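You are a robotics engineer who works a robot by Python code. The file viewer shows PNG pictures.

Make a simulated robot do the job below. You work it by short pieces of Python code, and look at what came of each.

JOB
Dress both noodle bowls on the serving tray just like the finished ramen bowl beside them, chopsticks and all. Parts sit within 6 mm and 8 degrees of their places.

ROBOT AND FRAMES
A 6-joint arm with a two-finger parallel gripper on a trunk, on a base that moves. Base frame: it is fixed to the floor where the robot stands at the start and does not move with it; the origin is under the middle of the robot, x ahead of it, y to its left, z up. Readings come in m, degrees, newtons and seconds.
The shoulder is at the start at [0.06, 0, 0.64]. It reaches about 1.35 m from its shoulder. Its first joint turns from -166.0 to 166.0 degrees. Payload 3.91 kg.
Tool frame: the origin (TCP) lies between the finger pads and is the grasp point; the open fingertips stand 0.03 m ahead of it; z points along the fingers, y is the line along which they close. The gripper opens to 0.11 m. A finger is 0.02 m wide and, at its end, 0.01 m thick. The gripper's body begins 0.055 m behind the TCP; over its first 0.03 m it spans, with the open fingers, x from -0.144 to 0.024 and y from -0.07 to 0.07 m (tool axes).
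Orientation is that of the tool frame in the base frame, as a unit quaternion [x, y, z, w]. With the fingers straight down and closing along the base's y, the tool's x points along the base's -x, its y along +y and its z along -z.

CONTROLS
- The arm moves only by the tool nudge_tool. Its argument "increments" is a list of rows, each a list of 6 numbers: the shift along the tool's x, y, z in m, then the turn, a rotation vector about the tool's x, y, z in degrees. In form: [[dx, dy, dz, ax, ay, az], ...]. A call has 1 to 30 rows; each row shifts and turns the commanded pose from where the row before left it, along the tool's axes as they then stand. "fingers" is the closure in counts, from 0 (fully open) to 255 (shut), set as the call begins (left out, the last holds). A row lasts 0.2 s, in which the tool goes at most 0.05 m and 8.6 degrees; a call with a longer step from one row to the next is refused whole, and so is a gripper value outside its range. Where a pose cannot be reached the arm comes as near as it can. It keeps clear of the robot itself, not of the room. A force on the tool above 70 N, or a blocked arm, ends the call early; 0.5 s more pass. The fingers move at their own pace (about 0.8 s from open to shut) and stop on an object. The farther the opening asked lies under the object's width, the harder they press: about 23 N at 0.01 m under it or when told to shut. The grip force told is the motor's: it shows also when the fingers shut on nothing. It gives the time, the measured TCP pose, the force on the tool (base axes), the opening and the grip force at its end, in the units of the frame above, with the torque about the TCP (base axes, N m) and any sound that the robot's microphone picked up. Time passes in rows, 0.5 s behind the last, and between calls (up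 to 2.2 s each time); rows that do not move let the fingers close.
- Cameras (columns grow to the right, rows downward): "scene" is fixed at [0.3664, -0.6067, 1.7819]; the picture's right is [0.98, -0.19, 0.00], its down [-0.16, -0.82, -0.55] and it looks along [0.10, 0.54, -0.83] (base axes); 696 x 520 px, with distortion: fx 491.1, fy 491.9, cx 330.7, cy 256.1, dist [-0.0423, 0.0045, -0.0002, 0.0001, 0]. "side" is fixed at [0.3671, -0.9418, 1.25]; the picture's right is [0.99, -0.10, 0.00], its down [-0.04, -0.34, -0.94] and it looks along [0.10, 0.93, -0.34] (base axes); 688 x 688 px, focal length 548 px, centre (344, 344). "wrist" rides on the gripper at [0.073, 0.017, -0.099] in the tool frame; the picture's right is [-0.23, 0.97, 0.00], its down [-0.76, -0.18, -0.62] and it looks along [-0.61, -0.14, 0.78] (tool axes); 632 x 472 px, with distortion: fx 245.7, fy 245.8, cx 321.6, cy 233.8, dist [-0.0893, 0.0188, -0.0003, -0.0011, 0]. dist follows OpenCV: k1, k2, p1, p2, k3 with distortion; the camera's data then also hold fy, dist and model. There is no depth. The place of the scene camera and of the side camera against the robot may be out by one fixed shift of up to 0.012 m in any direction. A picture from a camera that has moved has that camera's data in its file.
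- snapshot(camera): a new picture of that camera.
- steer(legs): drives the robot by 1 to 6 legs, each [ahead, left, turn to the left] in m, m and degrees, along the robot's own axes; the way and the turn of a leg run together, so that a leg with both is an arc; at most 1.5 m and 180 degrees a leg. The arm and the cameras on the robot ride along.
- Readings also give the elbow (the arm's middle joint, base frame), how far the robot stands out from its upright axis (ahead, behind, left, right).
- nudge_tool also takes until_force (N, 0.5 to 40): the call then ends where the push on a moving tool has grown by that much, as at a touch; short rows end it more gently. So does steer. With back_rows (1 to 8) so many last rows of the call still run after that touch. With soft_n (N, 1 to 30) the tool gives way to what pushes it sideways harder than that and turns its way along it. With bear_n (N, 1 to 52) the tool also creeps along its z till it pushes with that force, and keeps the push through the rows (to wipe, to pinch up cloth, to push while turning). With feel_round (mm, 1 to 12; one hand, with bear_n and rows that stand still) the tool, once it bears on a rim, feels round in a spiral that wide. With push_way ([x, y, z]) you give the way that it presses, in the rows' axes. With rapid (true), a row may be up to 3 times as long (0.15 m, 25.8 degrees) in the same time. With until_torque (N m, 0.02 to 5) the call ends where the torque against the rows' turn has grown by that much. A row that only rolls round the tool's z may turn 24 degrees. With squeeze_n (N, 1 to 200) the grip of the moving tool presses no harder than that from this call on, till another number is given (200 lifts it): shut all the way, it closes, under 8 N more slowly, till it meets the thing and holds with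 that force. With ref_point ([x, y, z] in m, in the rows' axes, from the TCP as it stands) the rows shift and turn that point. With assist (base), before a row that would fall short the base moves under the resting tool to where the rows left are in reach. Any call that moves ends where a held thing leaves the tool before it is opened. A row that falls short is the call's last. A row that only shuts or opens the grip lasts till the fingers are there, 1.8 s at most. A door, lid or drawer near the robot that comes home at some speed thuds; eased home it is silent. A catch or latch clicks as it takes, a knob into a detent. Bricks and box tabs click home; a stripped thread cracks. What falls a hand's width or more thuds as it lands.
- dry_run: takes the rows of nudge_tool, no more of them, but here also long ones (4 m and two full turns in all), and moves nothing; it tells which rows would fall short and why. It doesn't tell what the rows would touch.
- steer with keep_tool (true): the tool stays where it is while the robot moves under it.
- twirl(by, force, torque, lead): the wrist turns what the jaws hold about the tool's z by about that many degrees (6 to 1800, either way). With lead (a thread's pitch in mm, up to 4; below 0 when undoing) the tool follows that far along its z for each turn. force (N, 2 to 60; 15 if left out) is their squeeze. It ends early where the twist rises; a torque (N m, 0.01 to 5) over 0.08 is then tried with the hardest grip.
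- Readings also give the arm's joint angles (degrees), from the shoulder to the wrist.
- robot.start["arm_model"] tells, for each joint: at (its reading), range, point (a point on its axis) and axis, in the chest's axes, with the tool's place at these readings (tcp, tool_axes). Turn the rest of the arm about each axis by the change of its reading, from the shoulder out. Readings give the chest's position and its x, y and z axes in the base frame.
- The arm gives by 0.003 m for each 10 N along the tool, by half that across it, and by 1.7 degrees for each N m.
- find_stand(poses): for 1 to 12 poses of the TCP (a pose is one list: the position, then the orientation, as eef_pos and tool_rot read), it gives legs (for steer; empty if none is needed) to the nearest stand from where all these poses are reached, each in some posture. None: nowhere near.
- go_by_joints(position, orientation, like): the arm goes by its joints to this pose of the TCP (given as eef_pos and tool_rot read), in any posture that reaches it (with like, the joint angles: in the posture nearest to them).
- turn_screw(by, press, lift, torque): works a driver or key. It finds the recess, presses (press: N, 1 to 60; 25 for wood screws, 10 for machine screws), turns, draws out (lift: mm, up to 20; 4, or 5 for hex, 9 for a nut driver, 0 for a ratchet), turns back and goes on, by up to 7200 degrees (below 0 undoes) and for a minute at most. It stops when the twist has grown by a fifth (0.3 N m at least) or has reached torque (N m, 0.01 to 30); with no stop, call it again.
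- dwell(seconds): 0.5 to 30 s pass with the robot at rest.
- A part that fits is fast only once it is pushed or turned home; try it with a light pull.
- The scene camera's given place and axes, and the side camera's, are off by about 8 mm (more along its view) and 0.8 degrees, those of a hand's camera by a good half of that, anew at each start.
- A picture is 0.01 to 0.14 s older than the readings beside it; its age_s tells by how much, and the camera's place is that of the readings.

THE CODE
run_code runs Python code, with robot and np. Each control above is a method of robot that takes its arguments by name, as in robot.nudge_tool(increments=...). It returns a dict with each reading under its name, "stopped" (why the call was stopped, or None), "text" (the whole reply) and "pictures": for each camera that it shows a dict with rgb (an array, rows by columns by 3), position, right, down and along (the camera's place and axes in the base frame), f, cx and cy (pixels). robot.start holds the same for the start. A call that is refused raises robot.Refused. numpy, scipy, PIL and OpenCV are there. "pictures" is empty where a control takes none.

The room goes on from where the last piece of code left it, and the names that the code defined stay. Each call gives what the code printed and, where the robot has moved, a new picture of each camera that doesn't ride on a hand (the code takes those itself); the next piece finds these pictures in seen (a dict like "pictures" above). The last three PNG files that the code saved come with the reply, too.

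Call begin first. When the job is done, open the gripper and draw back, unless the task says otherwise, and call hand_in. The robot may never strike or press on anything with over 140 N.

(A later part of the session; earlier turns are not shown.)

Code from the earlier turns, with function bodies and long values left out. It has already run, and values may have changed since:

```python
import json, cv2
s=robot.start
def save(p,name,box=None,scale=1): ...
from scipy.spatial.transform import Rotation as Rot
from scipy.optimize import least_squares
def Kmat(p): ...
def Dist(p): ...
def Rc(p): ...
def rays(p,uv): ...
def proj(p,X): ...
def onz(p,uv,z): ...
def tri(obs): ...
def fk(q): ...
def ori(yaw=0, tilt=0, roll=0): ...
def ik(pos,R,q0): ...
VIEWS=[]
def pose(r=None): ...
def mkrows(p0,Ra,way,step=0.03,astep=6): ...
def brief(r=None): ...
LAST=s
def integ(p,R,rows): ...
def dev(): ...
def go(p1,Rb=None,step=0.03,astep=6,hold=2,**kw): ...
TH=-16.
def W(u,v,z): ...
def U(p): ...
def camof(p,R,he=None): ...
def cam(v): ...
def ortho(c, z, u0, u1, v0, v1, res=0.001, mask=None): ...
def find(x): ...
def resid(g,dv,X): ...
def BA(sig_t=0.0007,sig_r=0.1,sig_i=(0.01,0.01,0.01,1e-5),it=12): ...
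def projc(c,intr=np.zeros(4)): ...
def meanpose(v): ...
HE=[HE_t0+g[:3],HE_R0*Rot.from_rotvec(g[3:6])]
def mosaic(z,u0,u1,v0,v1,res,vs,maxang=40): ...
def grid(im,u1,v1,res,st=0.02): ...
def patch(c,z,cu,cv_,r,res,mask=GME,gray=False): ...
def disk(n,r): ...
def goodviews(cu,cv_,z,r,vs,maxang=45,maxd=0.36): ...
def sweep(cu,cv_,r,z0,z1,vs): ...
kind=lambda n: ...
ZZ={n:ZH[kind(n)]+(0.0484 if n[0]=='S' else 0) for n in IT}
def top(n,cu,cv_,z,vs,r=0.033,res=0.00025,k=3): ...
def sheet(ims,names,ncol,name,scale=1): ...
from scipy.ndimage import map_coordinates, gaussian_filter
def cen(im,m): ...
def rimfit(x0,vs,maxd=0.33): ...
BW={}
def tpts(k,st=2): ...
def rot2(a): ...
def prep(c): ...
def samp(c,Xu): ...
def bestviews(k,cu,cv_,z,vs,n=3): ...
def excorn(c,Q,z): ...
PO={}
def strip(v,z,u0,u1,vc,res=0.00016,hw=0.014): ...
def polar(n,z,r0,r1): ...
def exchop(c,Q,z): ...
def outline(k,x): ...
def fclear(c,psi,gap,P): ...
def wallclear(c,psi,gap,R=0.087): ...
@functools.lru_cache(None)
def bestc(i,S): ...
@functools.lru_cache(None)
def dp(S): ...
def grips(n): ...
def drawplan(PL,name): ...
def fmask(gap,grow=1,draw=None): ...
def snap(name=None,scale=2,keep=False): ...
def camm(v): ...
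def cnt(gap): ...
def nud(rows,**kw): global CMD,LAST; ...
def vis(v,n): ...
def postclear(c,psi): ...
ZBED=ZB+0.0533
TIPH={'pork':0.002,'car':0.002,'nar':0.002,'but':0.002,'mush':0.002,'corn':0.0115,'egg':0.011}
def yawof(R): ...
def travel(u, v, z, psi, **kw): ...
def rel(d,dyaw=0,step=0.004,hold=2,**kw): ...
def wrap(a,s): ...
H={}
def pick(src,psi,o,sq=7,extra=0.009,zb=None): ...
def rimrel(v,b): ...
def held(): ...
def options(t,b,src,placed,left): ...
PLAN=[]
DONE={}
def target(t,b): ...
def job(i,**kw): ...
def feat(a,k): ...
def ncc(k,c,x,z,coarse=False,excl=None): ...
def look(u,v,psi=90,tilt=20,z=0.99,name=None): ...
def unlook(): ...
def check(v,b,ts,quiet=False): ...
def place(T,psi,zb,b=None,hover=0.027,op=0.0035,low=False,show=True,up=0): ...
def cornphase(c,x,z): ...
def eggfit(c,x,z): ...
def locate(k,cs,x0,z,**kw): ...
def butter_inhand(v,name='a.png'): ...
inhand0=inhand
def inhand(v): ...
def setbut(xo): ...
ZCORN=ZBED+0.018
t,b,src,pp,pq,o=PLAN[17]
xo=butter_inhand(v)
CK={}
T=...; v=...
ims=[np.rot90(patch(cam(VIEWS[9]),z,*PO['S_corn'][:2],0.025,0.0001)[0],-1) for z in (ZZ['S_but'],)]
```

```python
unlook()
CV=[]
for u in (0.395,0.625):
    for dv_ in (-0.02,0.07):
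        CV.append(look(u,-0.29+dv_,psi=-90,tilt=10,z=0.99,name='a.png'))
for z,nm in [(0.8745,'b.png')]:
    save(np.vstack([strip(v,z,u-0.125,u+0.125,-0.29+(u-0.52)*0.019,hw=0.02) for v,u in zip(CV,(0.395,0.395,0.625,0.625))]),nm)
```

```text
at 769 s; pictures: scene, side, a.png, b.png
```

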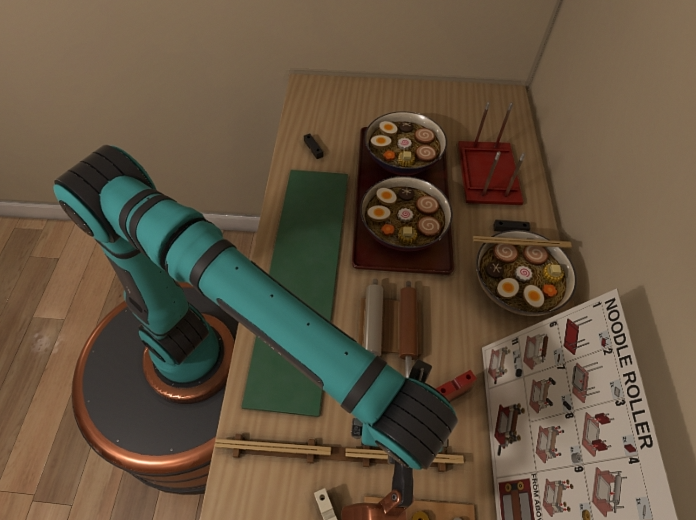

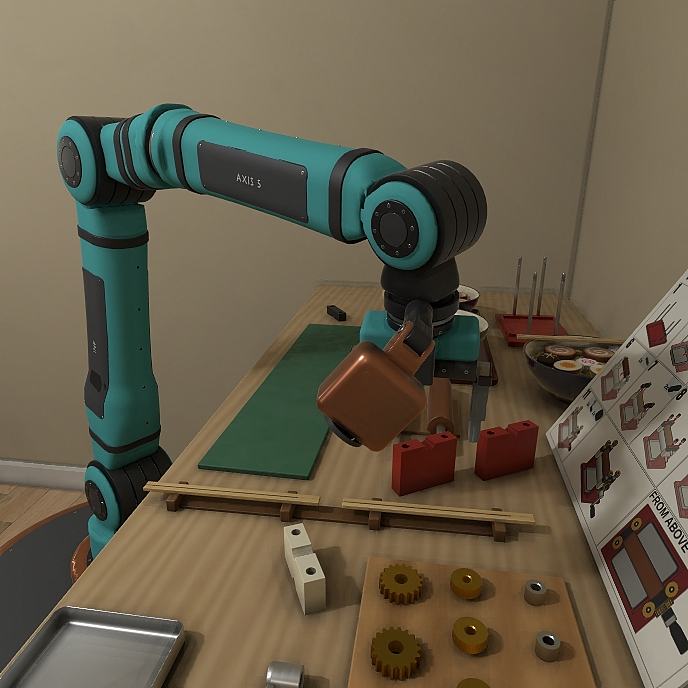

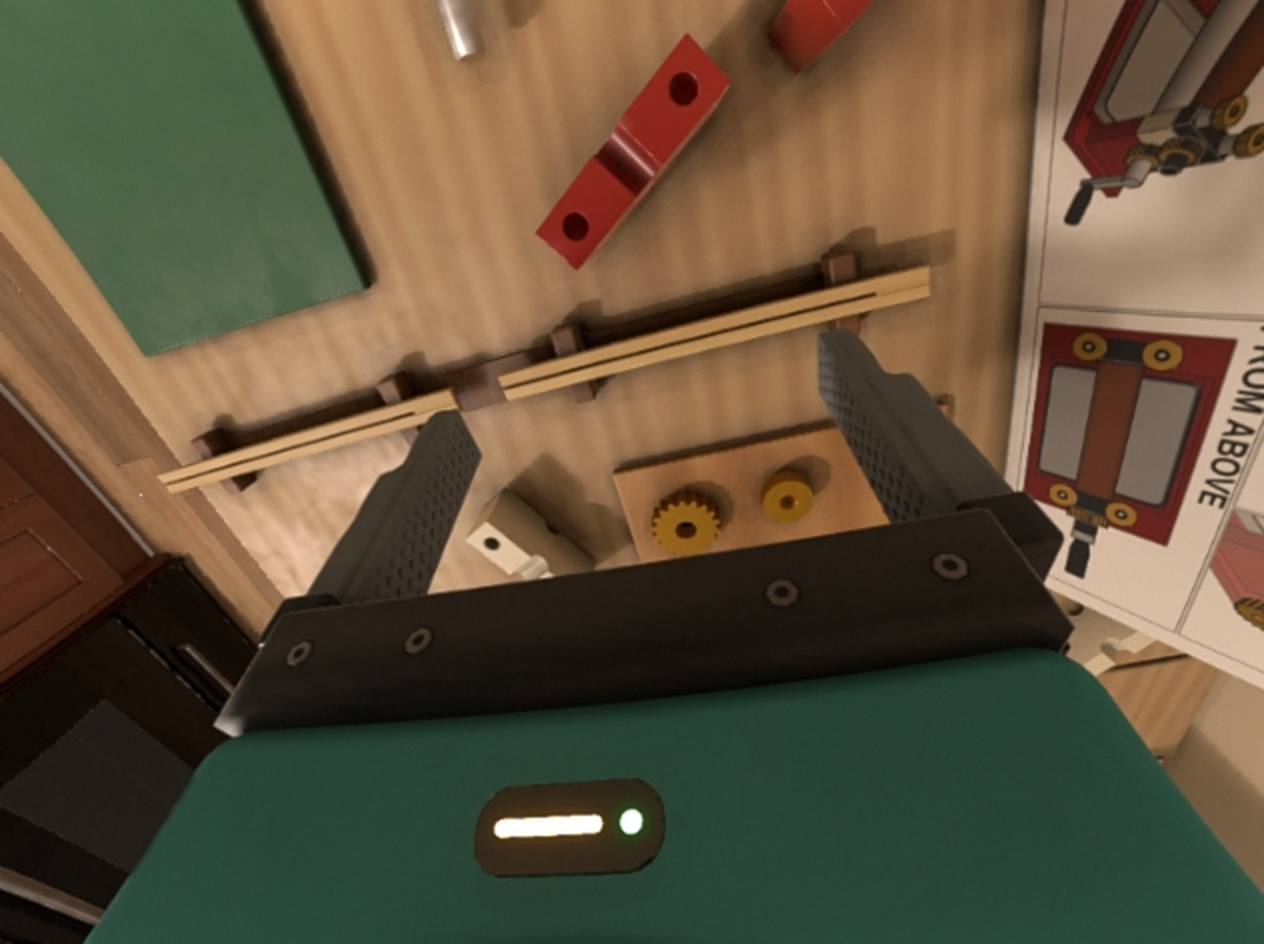

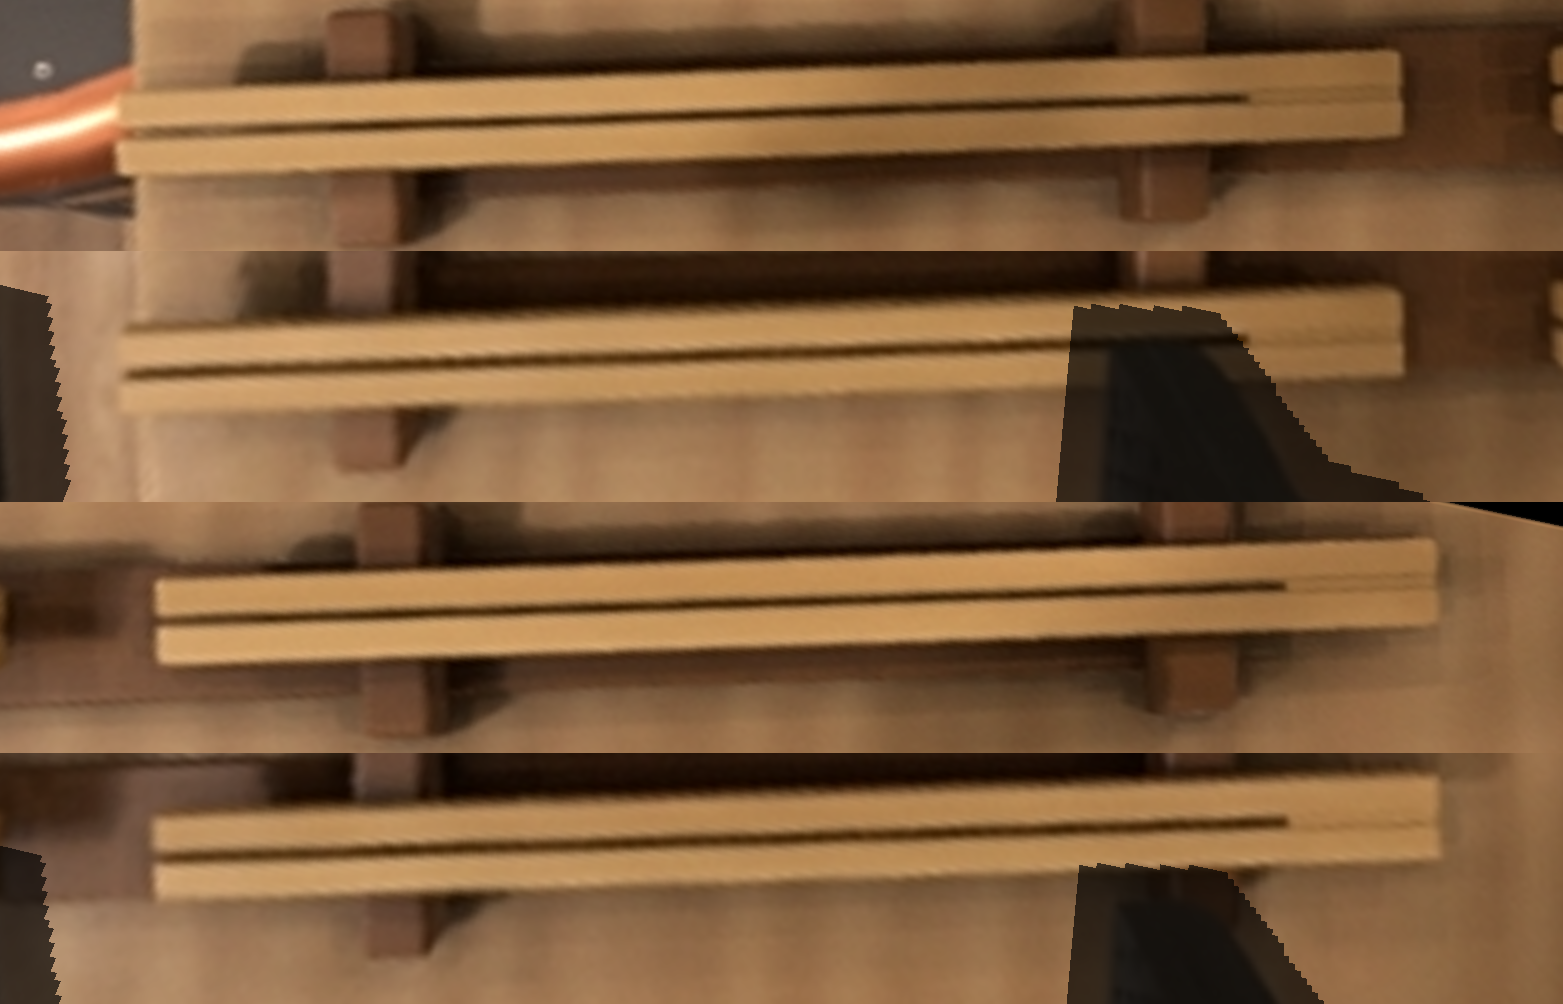

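```python
def chopfit(c,x,z,s0=-0.095,s1=0.07,axial=True):
    x=np.array(x,float)
    for wd in (0.005,0.003):
        ss=np.arange(s0,s1,0.003); ll=np.arange(-wd,wd,0.0001)
        Q=np.stack(np.meshgrid(ss,ll,indexing='ij'),2).reshape(-1,2)@rot2(x[2]).T+x[:2]
        val,ok=samp(c,np.c_[Q,np.full(len(Q),z)]); I=np.log(val[:,0].reshape(len(ss),-1)+5); ok=ok.reshape(len(ss),-1).all(1)
        g=gaussian_filter(I,(0,6),order=(0,2),mode='nearest'); j=g.argmax(1); ok&=(j>2)&(j<len(ll)-3)
        if ok.sum()<6: return None
        o=least_squares(lambda p:(p[0]+p[1]*ss[ok]-ll[j][ok])*1e3,[np.median(ll[j][ok]),0],loss='cauchy',f_scale=0.3,x_scale=[1e-3,1e-2])
        x[:2]+=rot2(x[2])@[0,o.x[0]]; x[2]+=np.degrees(o.x[1])
    info={'n':int(ok.sum()),'res':round(float(np.median(abs(o.fun))),2)}
    if axial:
        ss=np.arange(0.068,0.093,0.0001); Q=np.c_[ss,0*ss]@rot2(x[2]).T+x[:2]
        val,ok=samp(c,np.c_[Q,np.full(len(Q),z)])
        if ok.all():
            e=ss[gaussian_filter(val[:,0],8,order=1,mode='nearest').argmax()]-0.0805; x[:2]+=rot2(x[2])@[e,0]; info['ax']=True
    return x,info
CHP={}
for z in (0.868,0.869,0.870):
    print(z,[chopfit(camm(v),(u,-0.29+(u-0.52)*0.019+0.001,1.7),z)[0] for v,u in zip(CV,(0.3965,0.3965,0.6275,0.6275))])
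for z in (0.9315,0.9325):
    print(z)
    for i in (5,6,7,8,10,11): print('  ',chopfit(camm(VIEWS[i]),(0.8655,0.1653,1.15),z))
save(np.vstack([strip(CV[0],0.869,0.27,0.52,-0.292,hw=0.02),strip(CV[2],0.869,0.5,0.75,-0.287,hw=0.02),strip(VIEWS[10],0.9322,0.74,0.99,0.165,hw=0.02)]),'a.png')
save(s['pictures']['side'],'b.png',(330,470,560,560),6)
```

```text
0.868 [array([ 0.3917, -0.29  ,  1.8186]), array([ 0.3965, -0.2907,  1.7649]), array([ 0.6277, -0.2831,  1.7722]), array([ 0.628 , -0.2832,  1.8291])]
0.869 [array([ 0.3913, -0.2901,  1.8224]), array([ 0.3965, -0.2904,  1.7688]), array([ 0.6273, -0.2832,  1.7746]), array([ 0.6276, -0.283 ,  1.8263])]
0.87 [array([ 0.3909, -0.2902,  1.8279]), array([ 0.3965, -0.2901,  1.7606]), array([ 0.627 , -0.2834,  1.7875]), array([ 0.6272, -0.2827,  1.8275])]
0.9315
   (array([0.8657, 0.1656, 1.1661]), {'n': 55, 'res': 0.1, 'ax': True})
   (array([0.8658, 0.1656, 1.1194]), {'n': 55, 'res': 0.2, 'ax': True})
   (array([0.8655, 0.1659, 1.1883]), {'n': 54, 'res': 0.1})
   (array([0.8655, 0.1656, 1.1686]), {'n': 50, 'res': 0.1})
   (array([0.8658, 0.1657, 1.1292]), {'n': 55, 'res': 0.1, 'ax': True})
   (array([0.8662, 0.1654, 1.1095]), {'n': 55, 'res': 0.1, 'ax': True})
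0.9325
   (array([0.8655, 0.1654, 1.1379]), {'n': 55, 'res': 0.1})
   (array([0.8653, 0.1653, 1.1348]), {'n': 55, 'res': 0.2, 'ax': True})
   (array([0.8655, 0.1654, 1.1824]), {'n': 54, 'res': 0.1})
   (array([0.8655, 0.1654, 1.1807]), {'n': 50, 'res': 0.1})
   (array([0.8651, 0.1654, 1.1161]), {'n': 55, 'res': 0.1, 'ax': True})
   (array([0.8653, 0.1653, 1.15  ]), {'n': 55, 'res': 0.1, 'ax': True})
at 769 s; pictures: a.png, b.png
```

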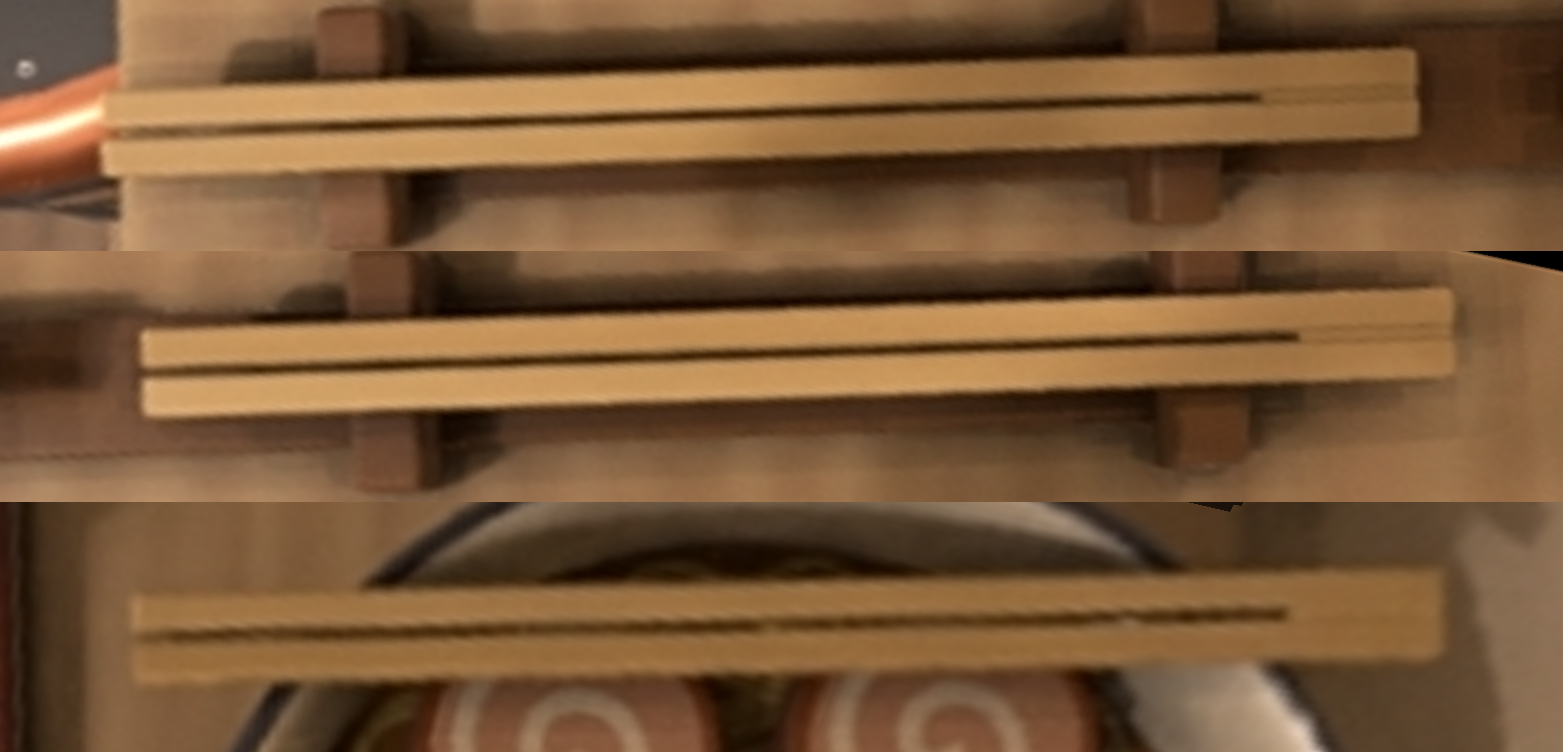

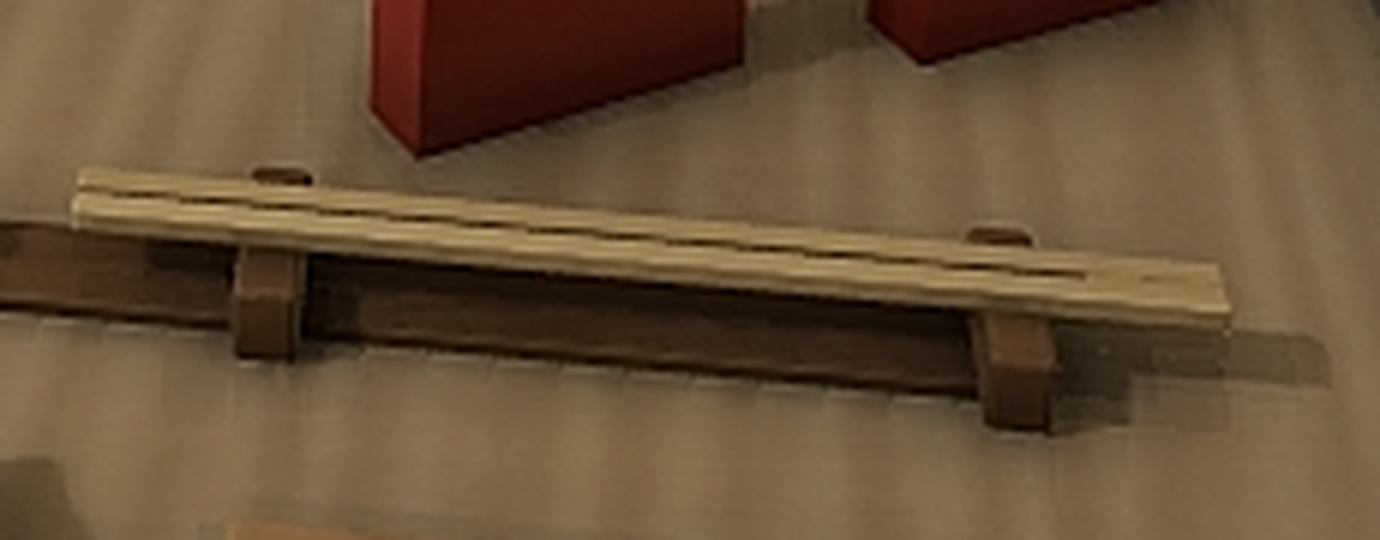

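```python
ZCH=0.8693; ZCT=0.9375; ZC=1.03
CHT={b:np.r_[BW[b][:2]+rot2(-90)@(np.array([0.8654,0.1654])-BW['S'][:2]),-88.85] for b in '12'}; print(CHT)
def pickchop(x):
    x=np.array(x); zg=0.8912
    travel(x[0],x[1],0.935,x[2],fingers=cnt(0.028))
    def fix():
        v=snap(); me=U(v['fit'][0]); y,info=chopfit(camm(v),x,ZCH,-0.095,0.02,False); print('seen',((y-x)*[1e3,1e3,1]).round(1),info,'tool off',((me[:2]-y[:2])*1e3).round(1))
        assert np.linalg.norm(y[:2]-x[:2])<0.003
        return np.r_[y[:2]-me[:2],zg-me[2]]
    d=fix(); rel([d[0],d[1],0],hold=0)
    r=rel([0,0,d[2]+0.003],hold=1,until_force=3); assert not r['stopped']
    d=fix(); r=rel(d,step=0.001,hold=1,until_force=3); assert not r['stopped']
    v0=snap(); r=nud([[0.]*6]*6,fingers=255,squeeze_n=8); v=snap()
    me=U((v['fit'][0]+v0['fit'][0])/2); print('grip',r['finger_gap'],r['grasp_force'],r['wrist_force'],me)
    H.clear(); H.update(k='chop',dz=ZCH-me[2],ax=((x[:2]-me[:2])@rot2(x[2]))[0])
    r=rel([0,0,0.025],step=0.003); H['gap']=r['finger_gap']; assert not r['stopped']
    chophand(snap('h.png'))
def chophand(v):
    me=U(v['fit'][0]); psi=yawof(v['fit'][1])
    y,info=chopfit(camm(v),np.r_[me[:2],psi],me[2]+H['dz'],-0.085,0.04,False)
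    print('  in hand',((y[:2]-me[:2])@rot2(psi)*1e3).round(1),round(y[2]-psi,2),info,'axial',round(H['ax']*1e3,1),'gap',LAST['finger_gap'])
unlook(); pickchop((0.6274,-0.2831,1.8))
```

```text
{'1': array([  0.684 ,   0.2306, -88.85  ]), '2': array([  0.6801,   0.4605, -88.85  ])}
seen [-0.   0.5  0.1] {'n': 39, 'res': 0.0} tool off [-6.3 -4.4]
seen [-0.   0.5  0. ] {'n': 39, 'res': 0.0} tool off [0.2 0.5]
grip 0.0135 6.6 [-1.0, 0.2, 0.8] [ 0.6269 -0.2814  0.8919]
  in hand [ 0.  -0.6] -0.12 {'n': 32, 'res': 0.0} axial 0.4 gap 0.0135
at 785 s; pictures: scene, side, h.png
```

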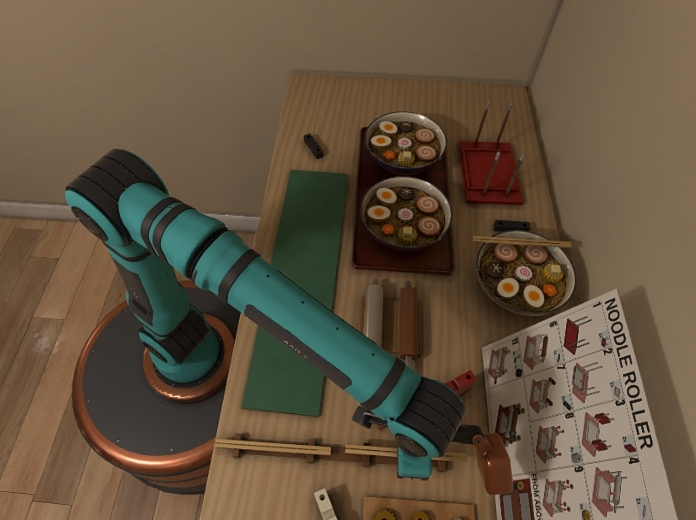

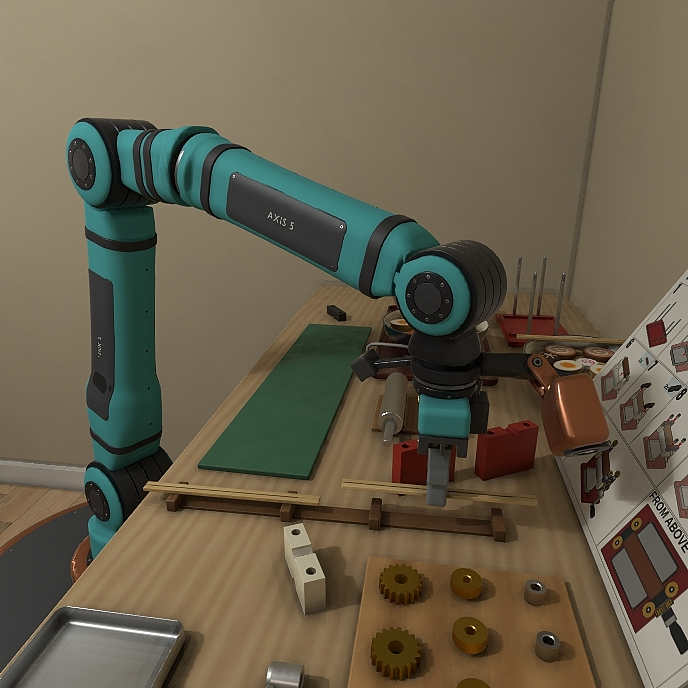

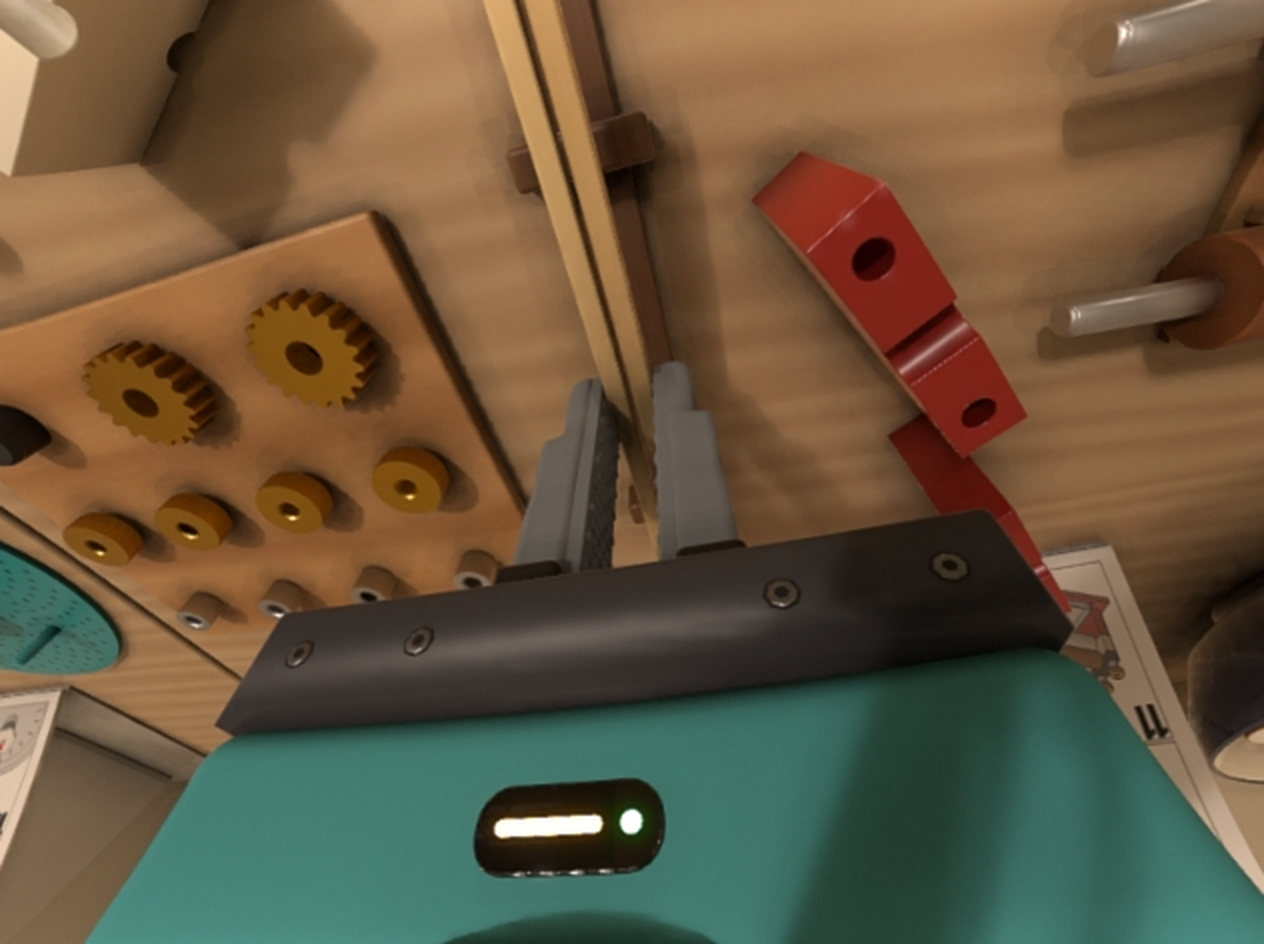

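```python
def placechop(b):
    T=CHT[b]; psi=T[2]; c=T[:2]-rot2(psi)@[H['ax'],-0.0003]; zg=ZCT-H['dz']
    travel(0.60,0.05,ZC,-60); travel(*c,zg+0.025,psi)
    assert abs(LAST['finger_gap']-H['gap'])<0.002
    def fix():
        v=snap('h.png'); chophand(v); me=U(v['fit'][0]); e,n=rimrel(v,b); print('  rim off',(e*1e3).round(1),n,'tool off',((me[:2]-c-e)*1e3).round(1))
        assert np.linalg.norm(e)<0.0035
        return np.r_[c+e-me[:2],0],psi-yawof(v['fit'][1]),me
    d,dy,me=fix(); rel(d,dy,hold=0)
    r=rel([0,0,zg+0.005-me[2]],step=0.003,hold=1,until_force=3); assert not r['stopped'],r['text']
    d,dy,me=fix(); rel(d,0,step=0.001,hold=0)
    r=rel([0,0,zg-0.004-me[2]],step=0.0005,hold=0,until_force=2)
    v=snap(); me=U(v['fit'][0]); print('  down: touch',bool(r['stopped']),'height',round((me[2]-zg)*1e3,1),'F',r['wrist_force'])
    assert r['stopped'] and me[2]-zg<0.003
    r=nud([[0.]*6]*4,fingers=cnt(LAST['finger_gap']+0.006)); print('  open',r['finger_gap'],r['wrist_force'])
    rel([0,0,0.014],step=0.002,hold=0); rel([0,0,0.036],step=0.008)
def checkchop(b,name='p.png'):
    T=CHT[b]; v=look(T[0]-0.03,T[1]-0.035,psi=-90,tilt=20,z=1.06,name=name); e,n=rimrel(v,b)
    y,info=chopfit(camm(v),T+np.r_[e,0],ZCT); print('CHOP',b,'err',((y-T-np.r_[e,0])*[1e3,1e3,1]).round(1),info,'rim',(e*1e3).round(1),n); return v
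placechop('2'); v=checkchop('2')
```

```text
in hand [-0.  -1.4] -0.57 {'n': 31, 'res': 0.12} axial 0.4 gap 0.0135
  rim off [-1.   0.6] 88 tool off [ 1.6 -4.4]
  in hand [-0.  -1.1] -0.43 {'n': 30, 'res': 0.2} axial 0.4 gap 0.0135
  rim off [ 0.4 -0.7] 75 tool off [ 0.8 -0.1]
  down: touch True height -1.7 F [0.3, 0.7, -0.7]
  open 0.0194 [0.1, 0.4, 0.2]
CHOP 2 err [1.2 0.5 0.2] {'n': 49, 'res': 0.0, 'ax': True} rim [-0.   0.2] 105
at 810 s; pictures: scene, side, h.png, p.png
```

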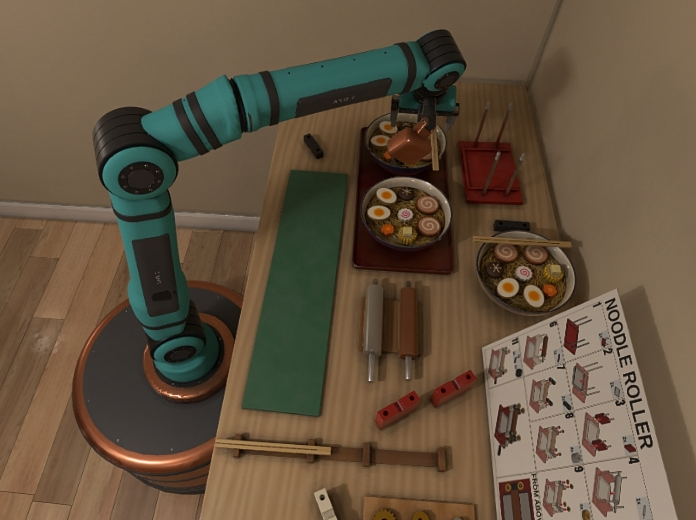

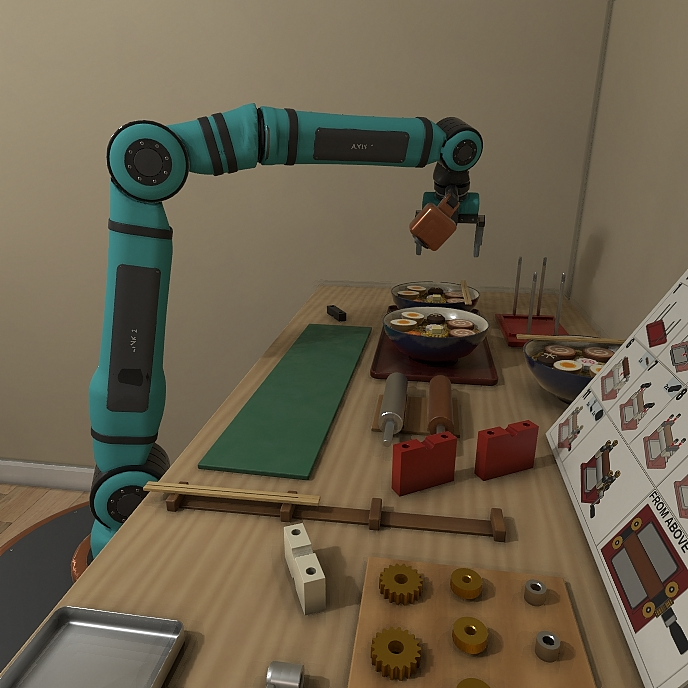

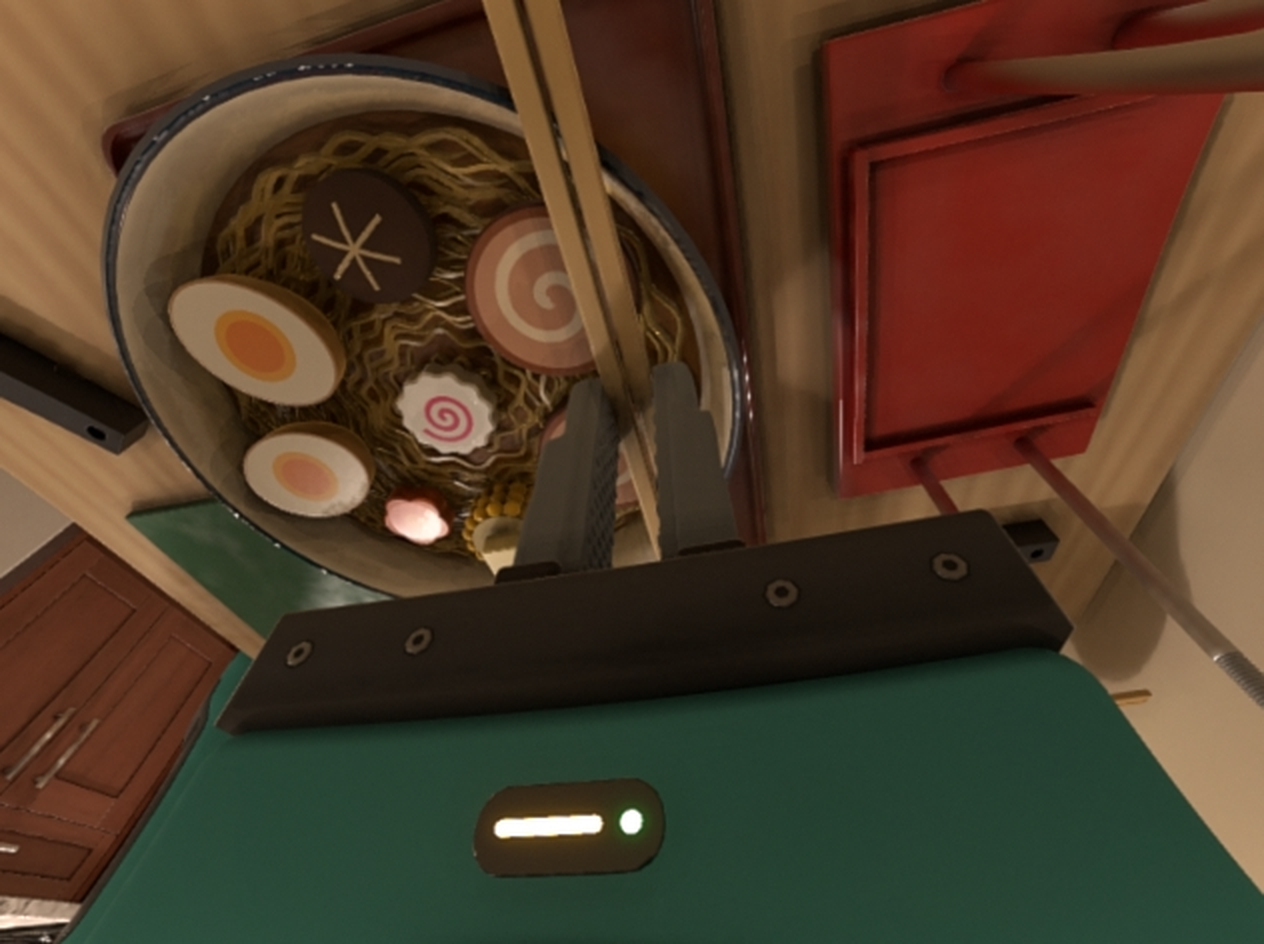

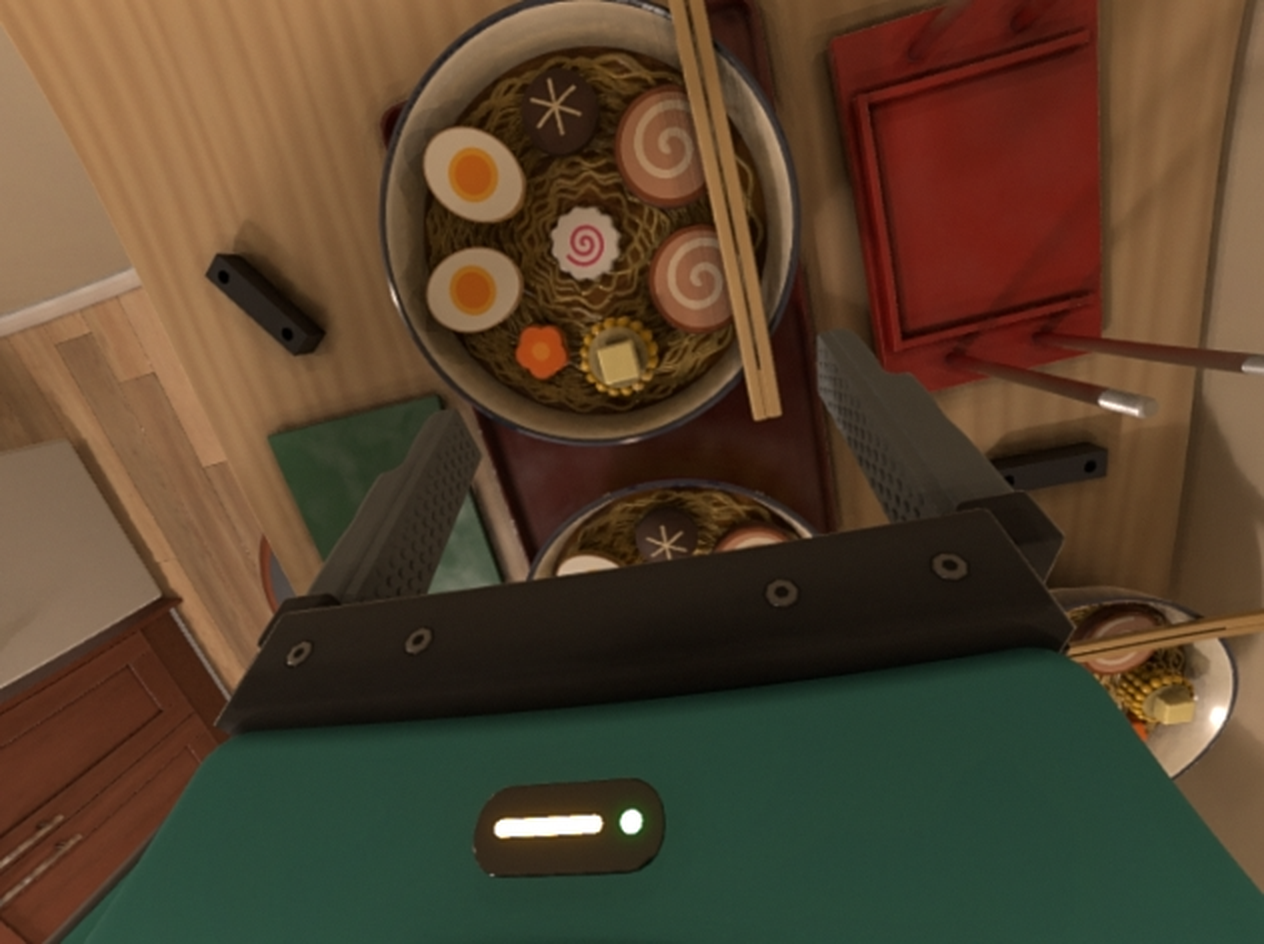

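```python
check(v,'2',['eggA','eggB','car','nar','mush'])
unlook(); pickchop((0.3913,-0.2902,1.8))
```

```text
eggA 2 err mm,deg,score [-0.55 -0.31 -1.92  0.91] rim [-0.   0.2] 105
eggB 2 err mm,deg,score [0.99 0.3  1.94 0.9 ] rim [-0.   0.2] 105
car 2 err mm,deg,score [-0.83  1.08 -0.29  0.56] rim [-0.   0.2] 105
nar 2 err mm,deg,score [-0.91 -0.7  -1.74  0.99] rim [-0.   0.2] 105
mush 2 err mm,deg,score [-0.11 -1.26 -0.75  0.91] rim [-0.   0.2] 105
seen [ 0.  -0.2  0.2] {'n': 39, 'res': 0.1} tool off [-7.6 -1. ]
seen [-0.   1.2  0.2] {'n': 39, 'res': 0.1} tool off [-0.1  1.2]
grip 0.0135 6.4 [-0.2, 0.5, 0.9] [ 0.3902 -0.2912  0.8912]
  in hand [ 0.  -0.4] 0.38 {'n': 32, 'res': 0.1} axial 1.1 gap 0.0135
at 831 s; pictures: scene, side, h.png
```

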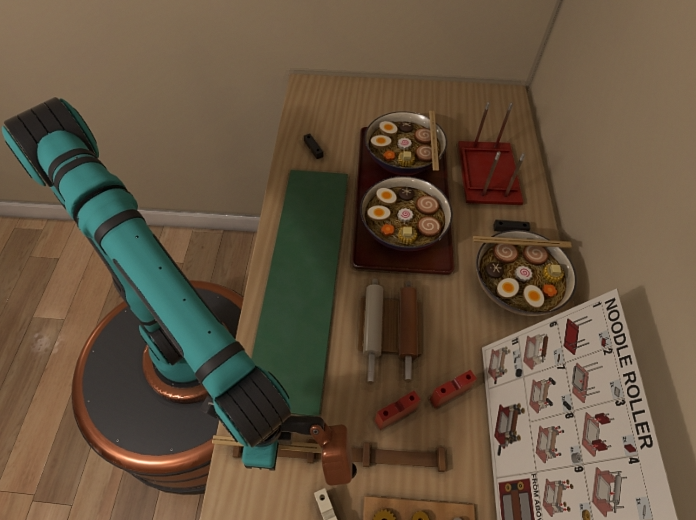

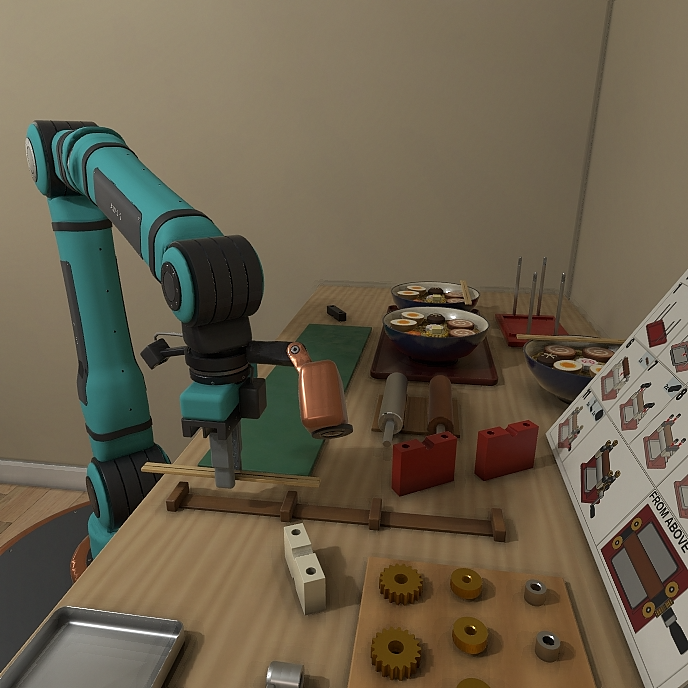

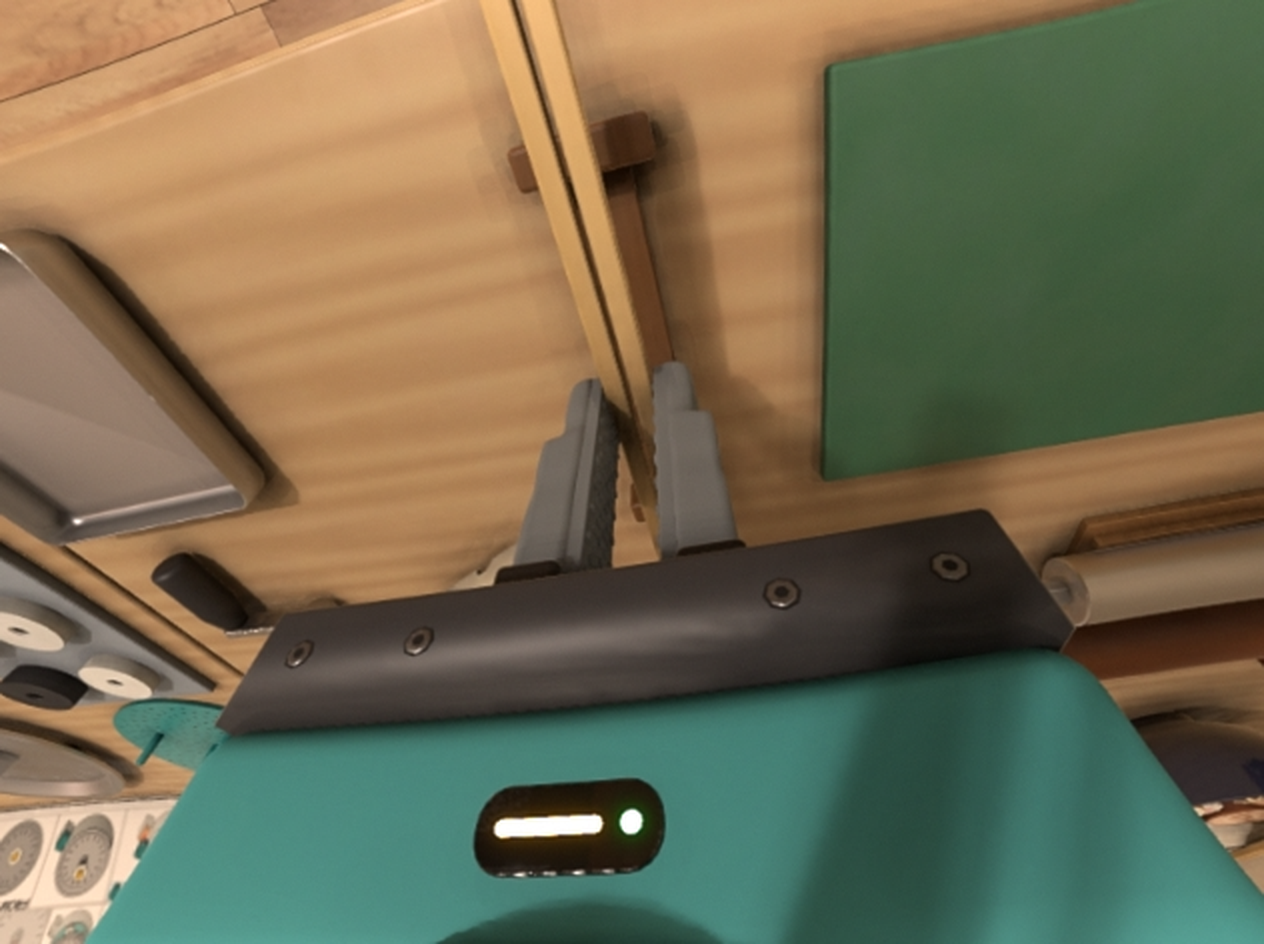

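```python
placechop('1'); v=checkchop('1'); check(v,'1',['eggA','eggB','car','nar','mush']);
```

```text
t: 833.3
eef_pos: [0.3922, -0.3002, 1.0297]
tool_rot: [0.305, 0.952, 0.001, -0.003]
wrist_force: [0.1, 0.0, -0.2]
wrist_torque: [0.0, -0.01, -0.02]
finger_gap: 0.0
grasp_force: 10.7
joint angles: [42.2, -14.4, 0.0, 108.2, 0.0, 86.4, -6.5]
elbow: [-0.0152, 0.0702, 1.2253]
joints allow a turn about the tool's z of: [170.0, -160.0]
robot x, y, heading: [-0.0012, 0.0029, -0.2]
stands out: [0.508, 0.305, 0.305, 0.446]
chest position: [0.0594, -0.0002, 0.6397]
chest axes: [[1.0, 0.0001, -0.0013], [-0.0001, 1.0, 0.0008], [0.0013, -0.0008, 1.0]]
heard: thud
stopped in row 12: the held thing left the tool; the commanded pose is now the measured one
Traceback (most recent call last):
  File "code56", line 2, in <module>
    placechop('1'); v=checkchop('1'); check(v,'1',['eggA','eggB','car','nar','mush']);
    ~~~~~~~~~^^^^^
  File "code54", line 4, in placechop
    travel(0.60,0.05,ZC,-60); travel(*c,zg+0.025,psi)
    ~~~~~~^^^^^^^^^^^^^^^^^^
  File "code27", line 25, in travel
    if r['stopped']: print(r['text']); raise RuntimeError('stopped')
                                       ^^^^^^^^^^^^^^^^^^^^^^^^^^^^^
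RuntimeError: stopped
at 833 s; pictures: scene, side
```

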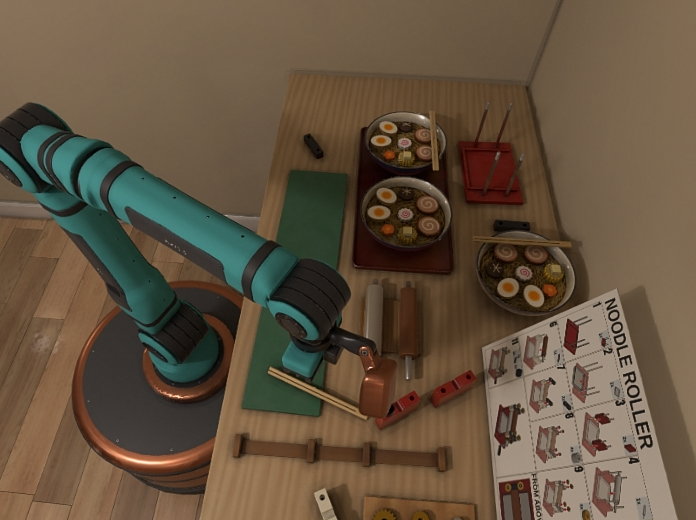

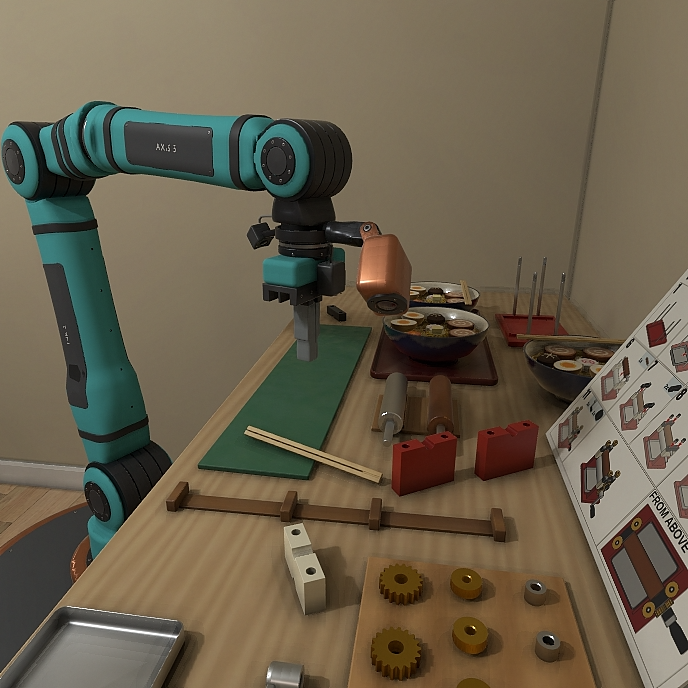

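```python
CMD=pose(LAST); print(U(CMD[0]),yawof(CMD[1]))
save(seen['side'],'c.png',(220,400,460,510),6)
print(U(onz(seen['scene'],[(269,371),(366,417)],0.862)))
go(CMD[0],ori(TH+yawof(CMD[1])),fingers=0)
DV=[look(0.47,-0.19,psi=-110,tilt=10,z=1.0,name='a.png'),look(0.49,-0.11,psi=-110,tilt=10,z=1.0,name='b.png')]
```

```text
[ 0.4598 -0.1805  1.0297] -19.52863333543737
[[ 0.3689 -0.1506  0.862 ]
 [ 0.562  -0.2227  0.862 ]]
at 842 s; pictures: scene, side, c.png, a.png, b.png
```

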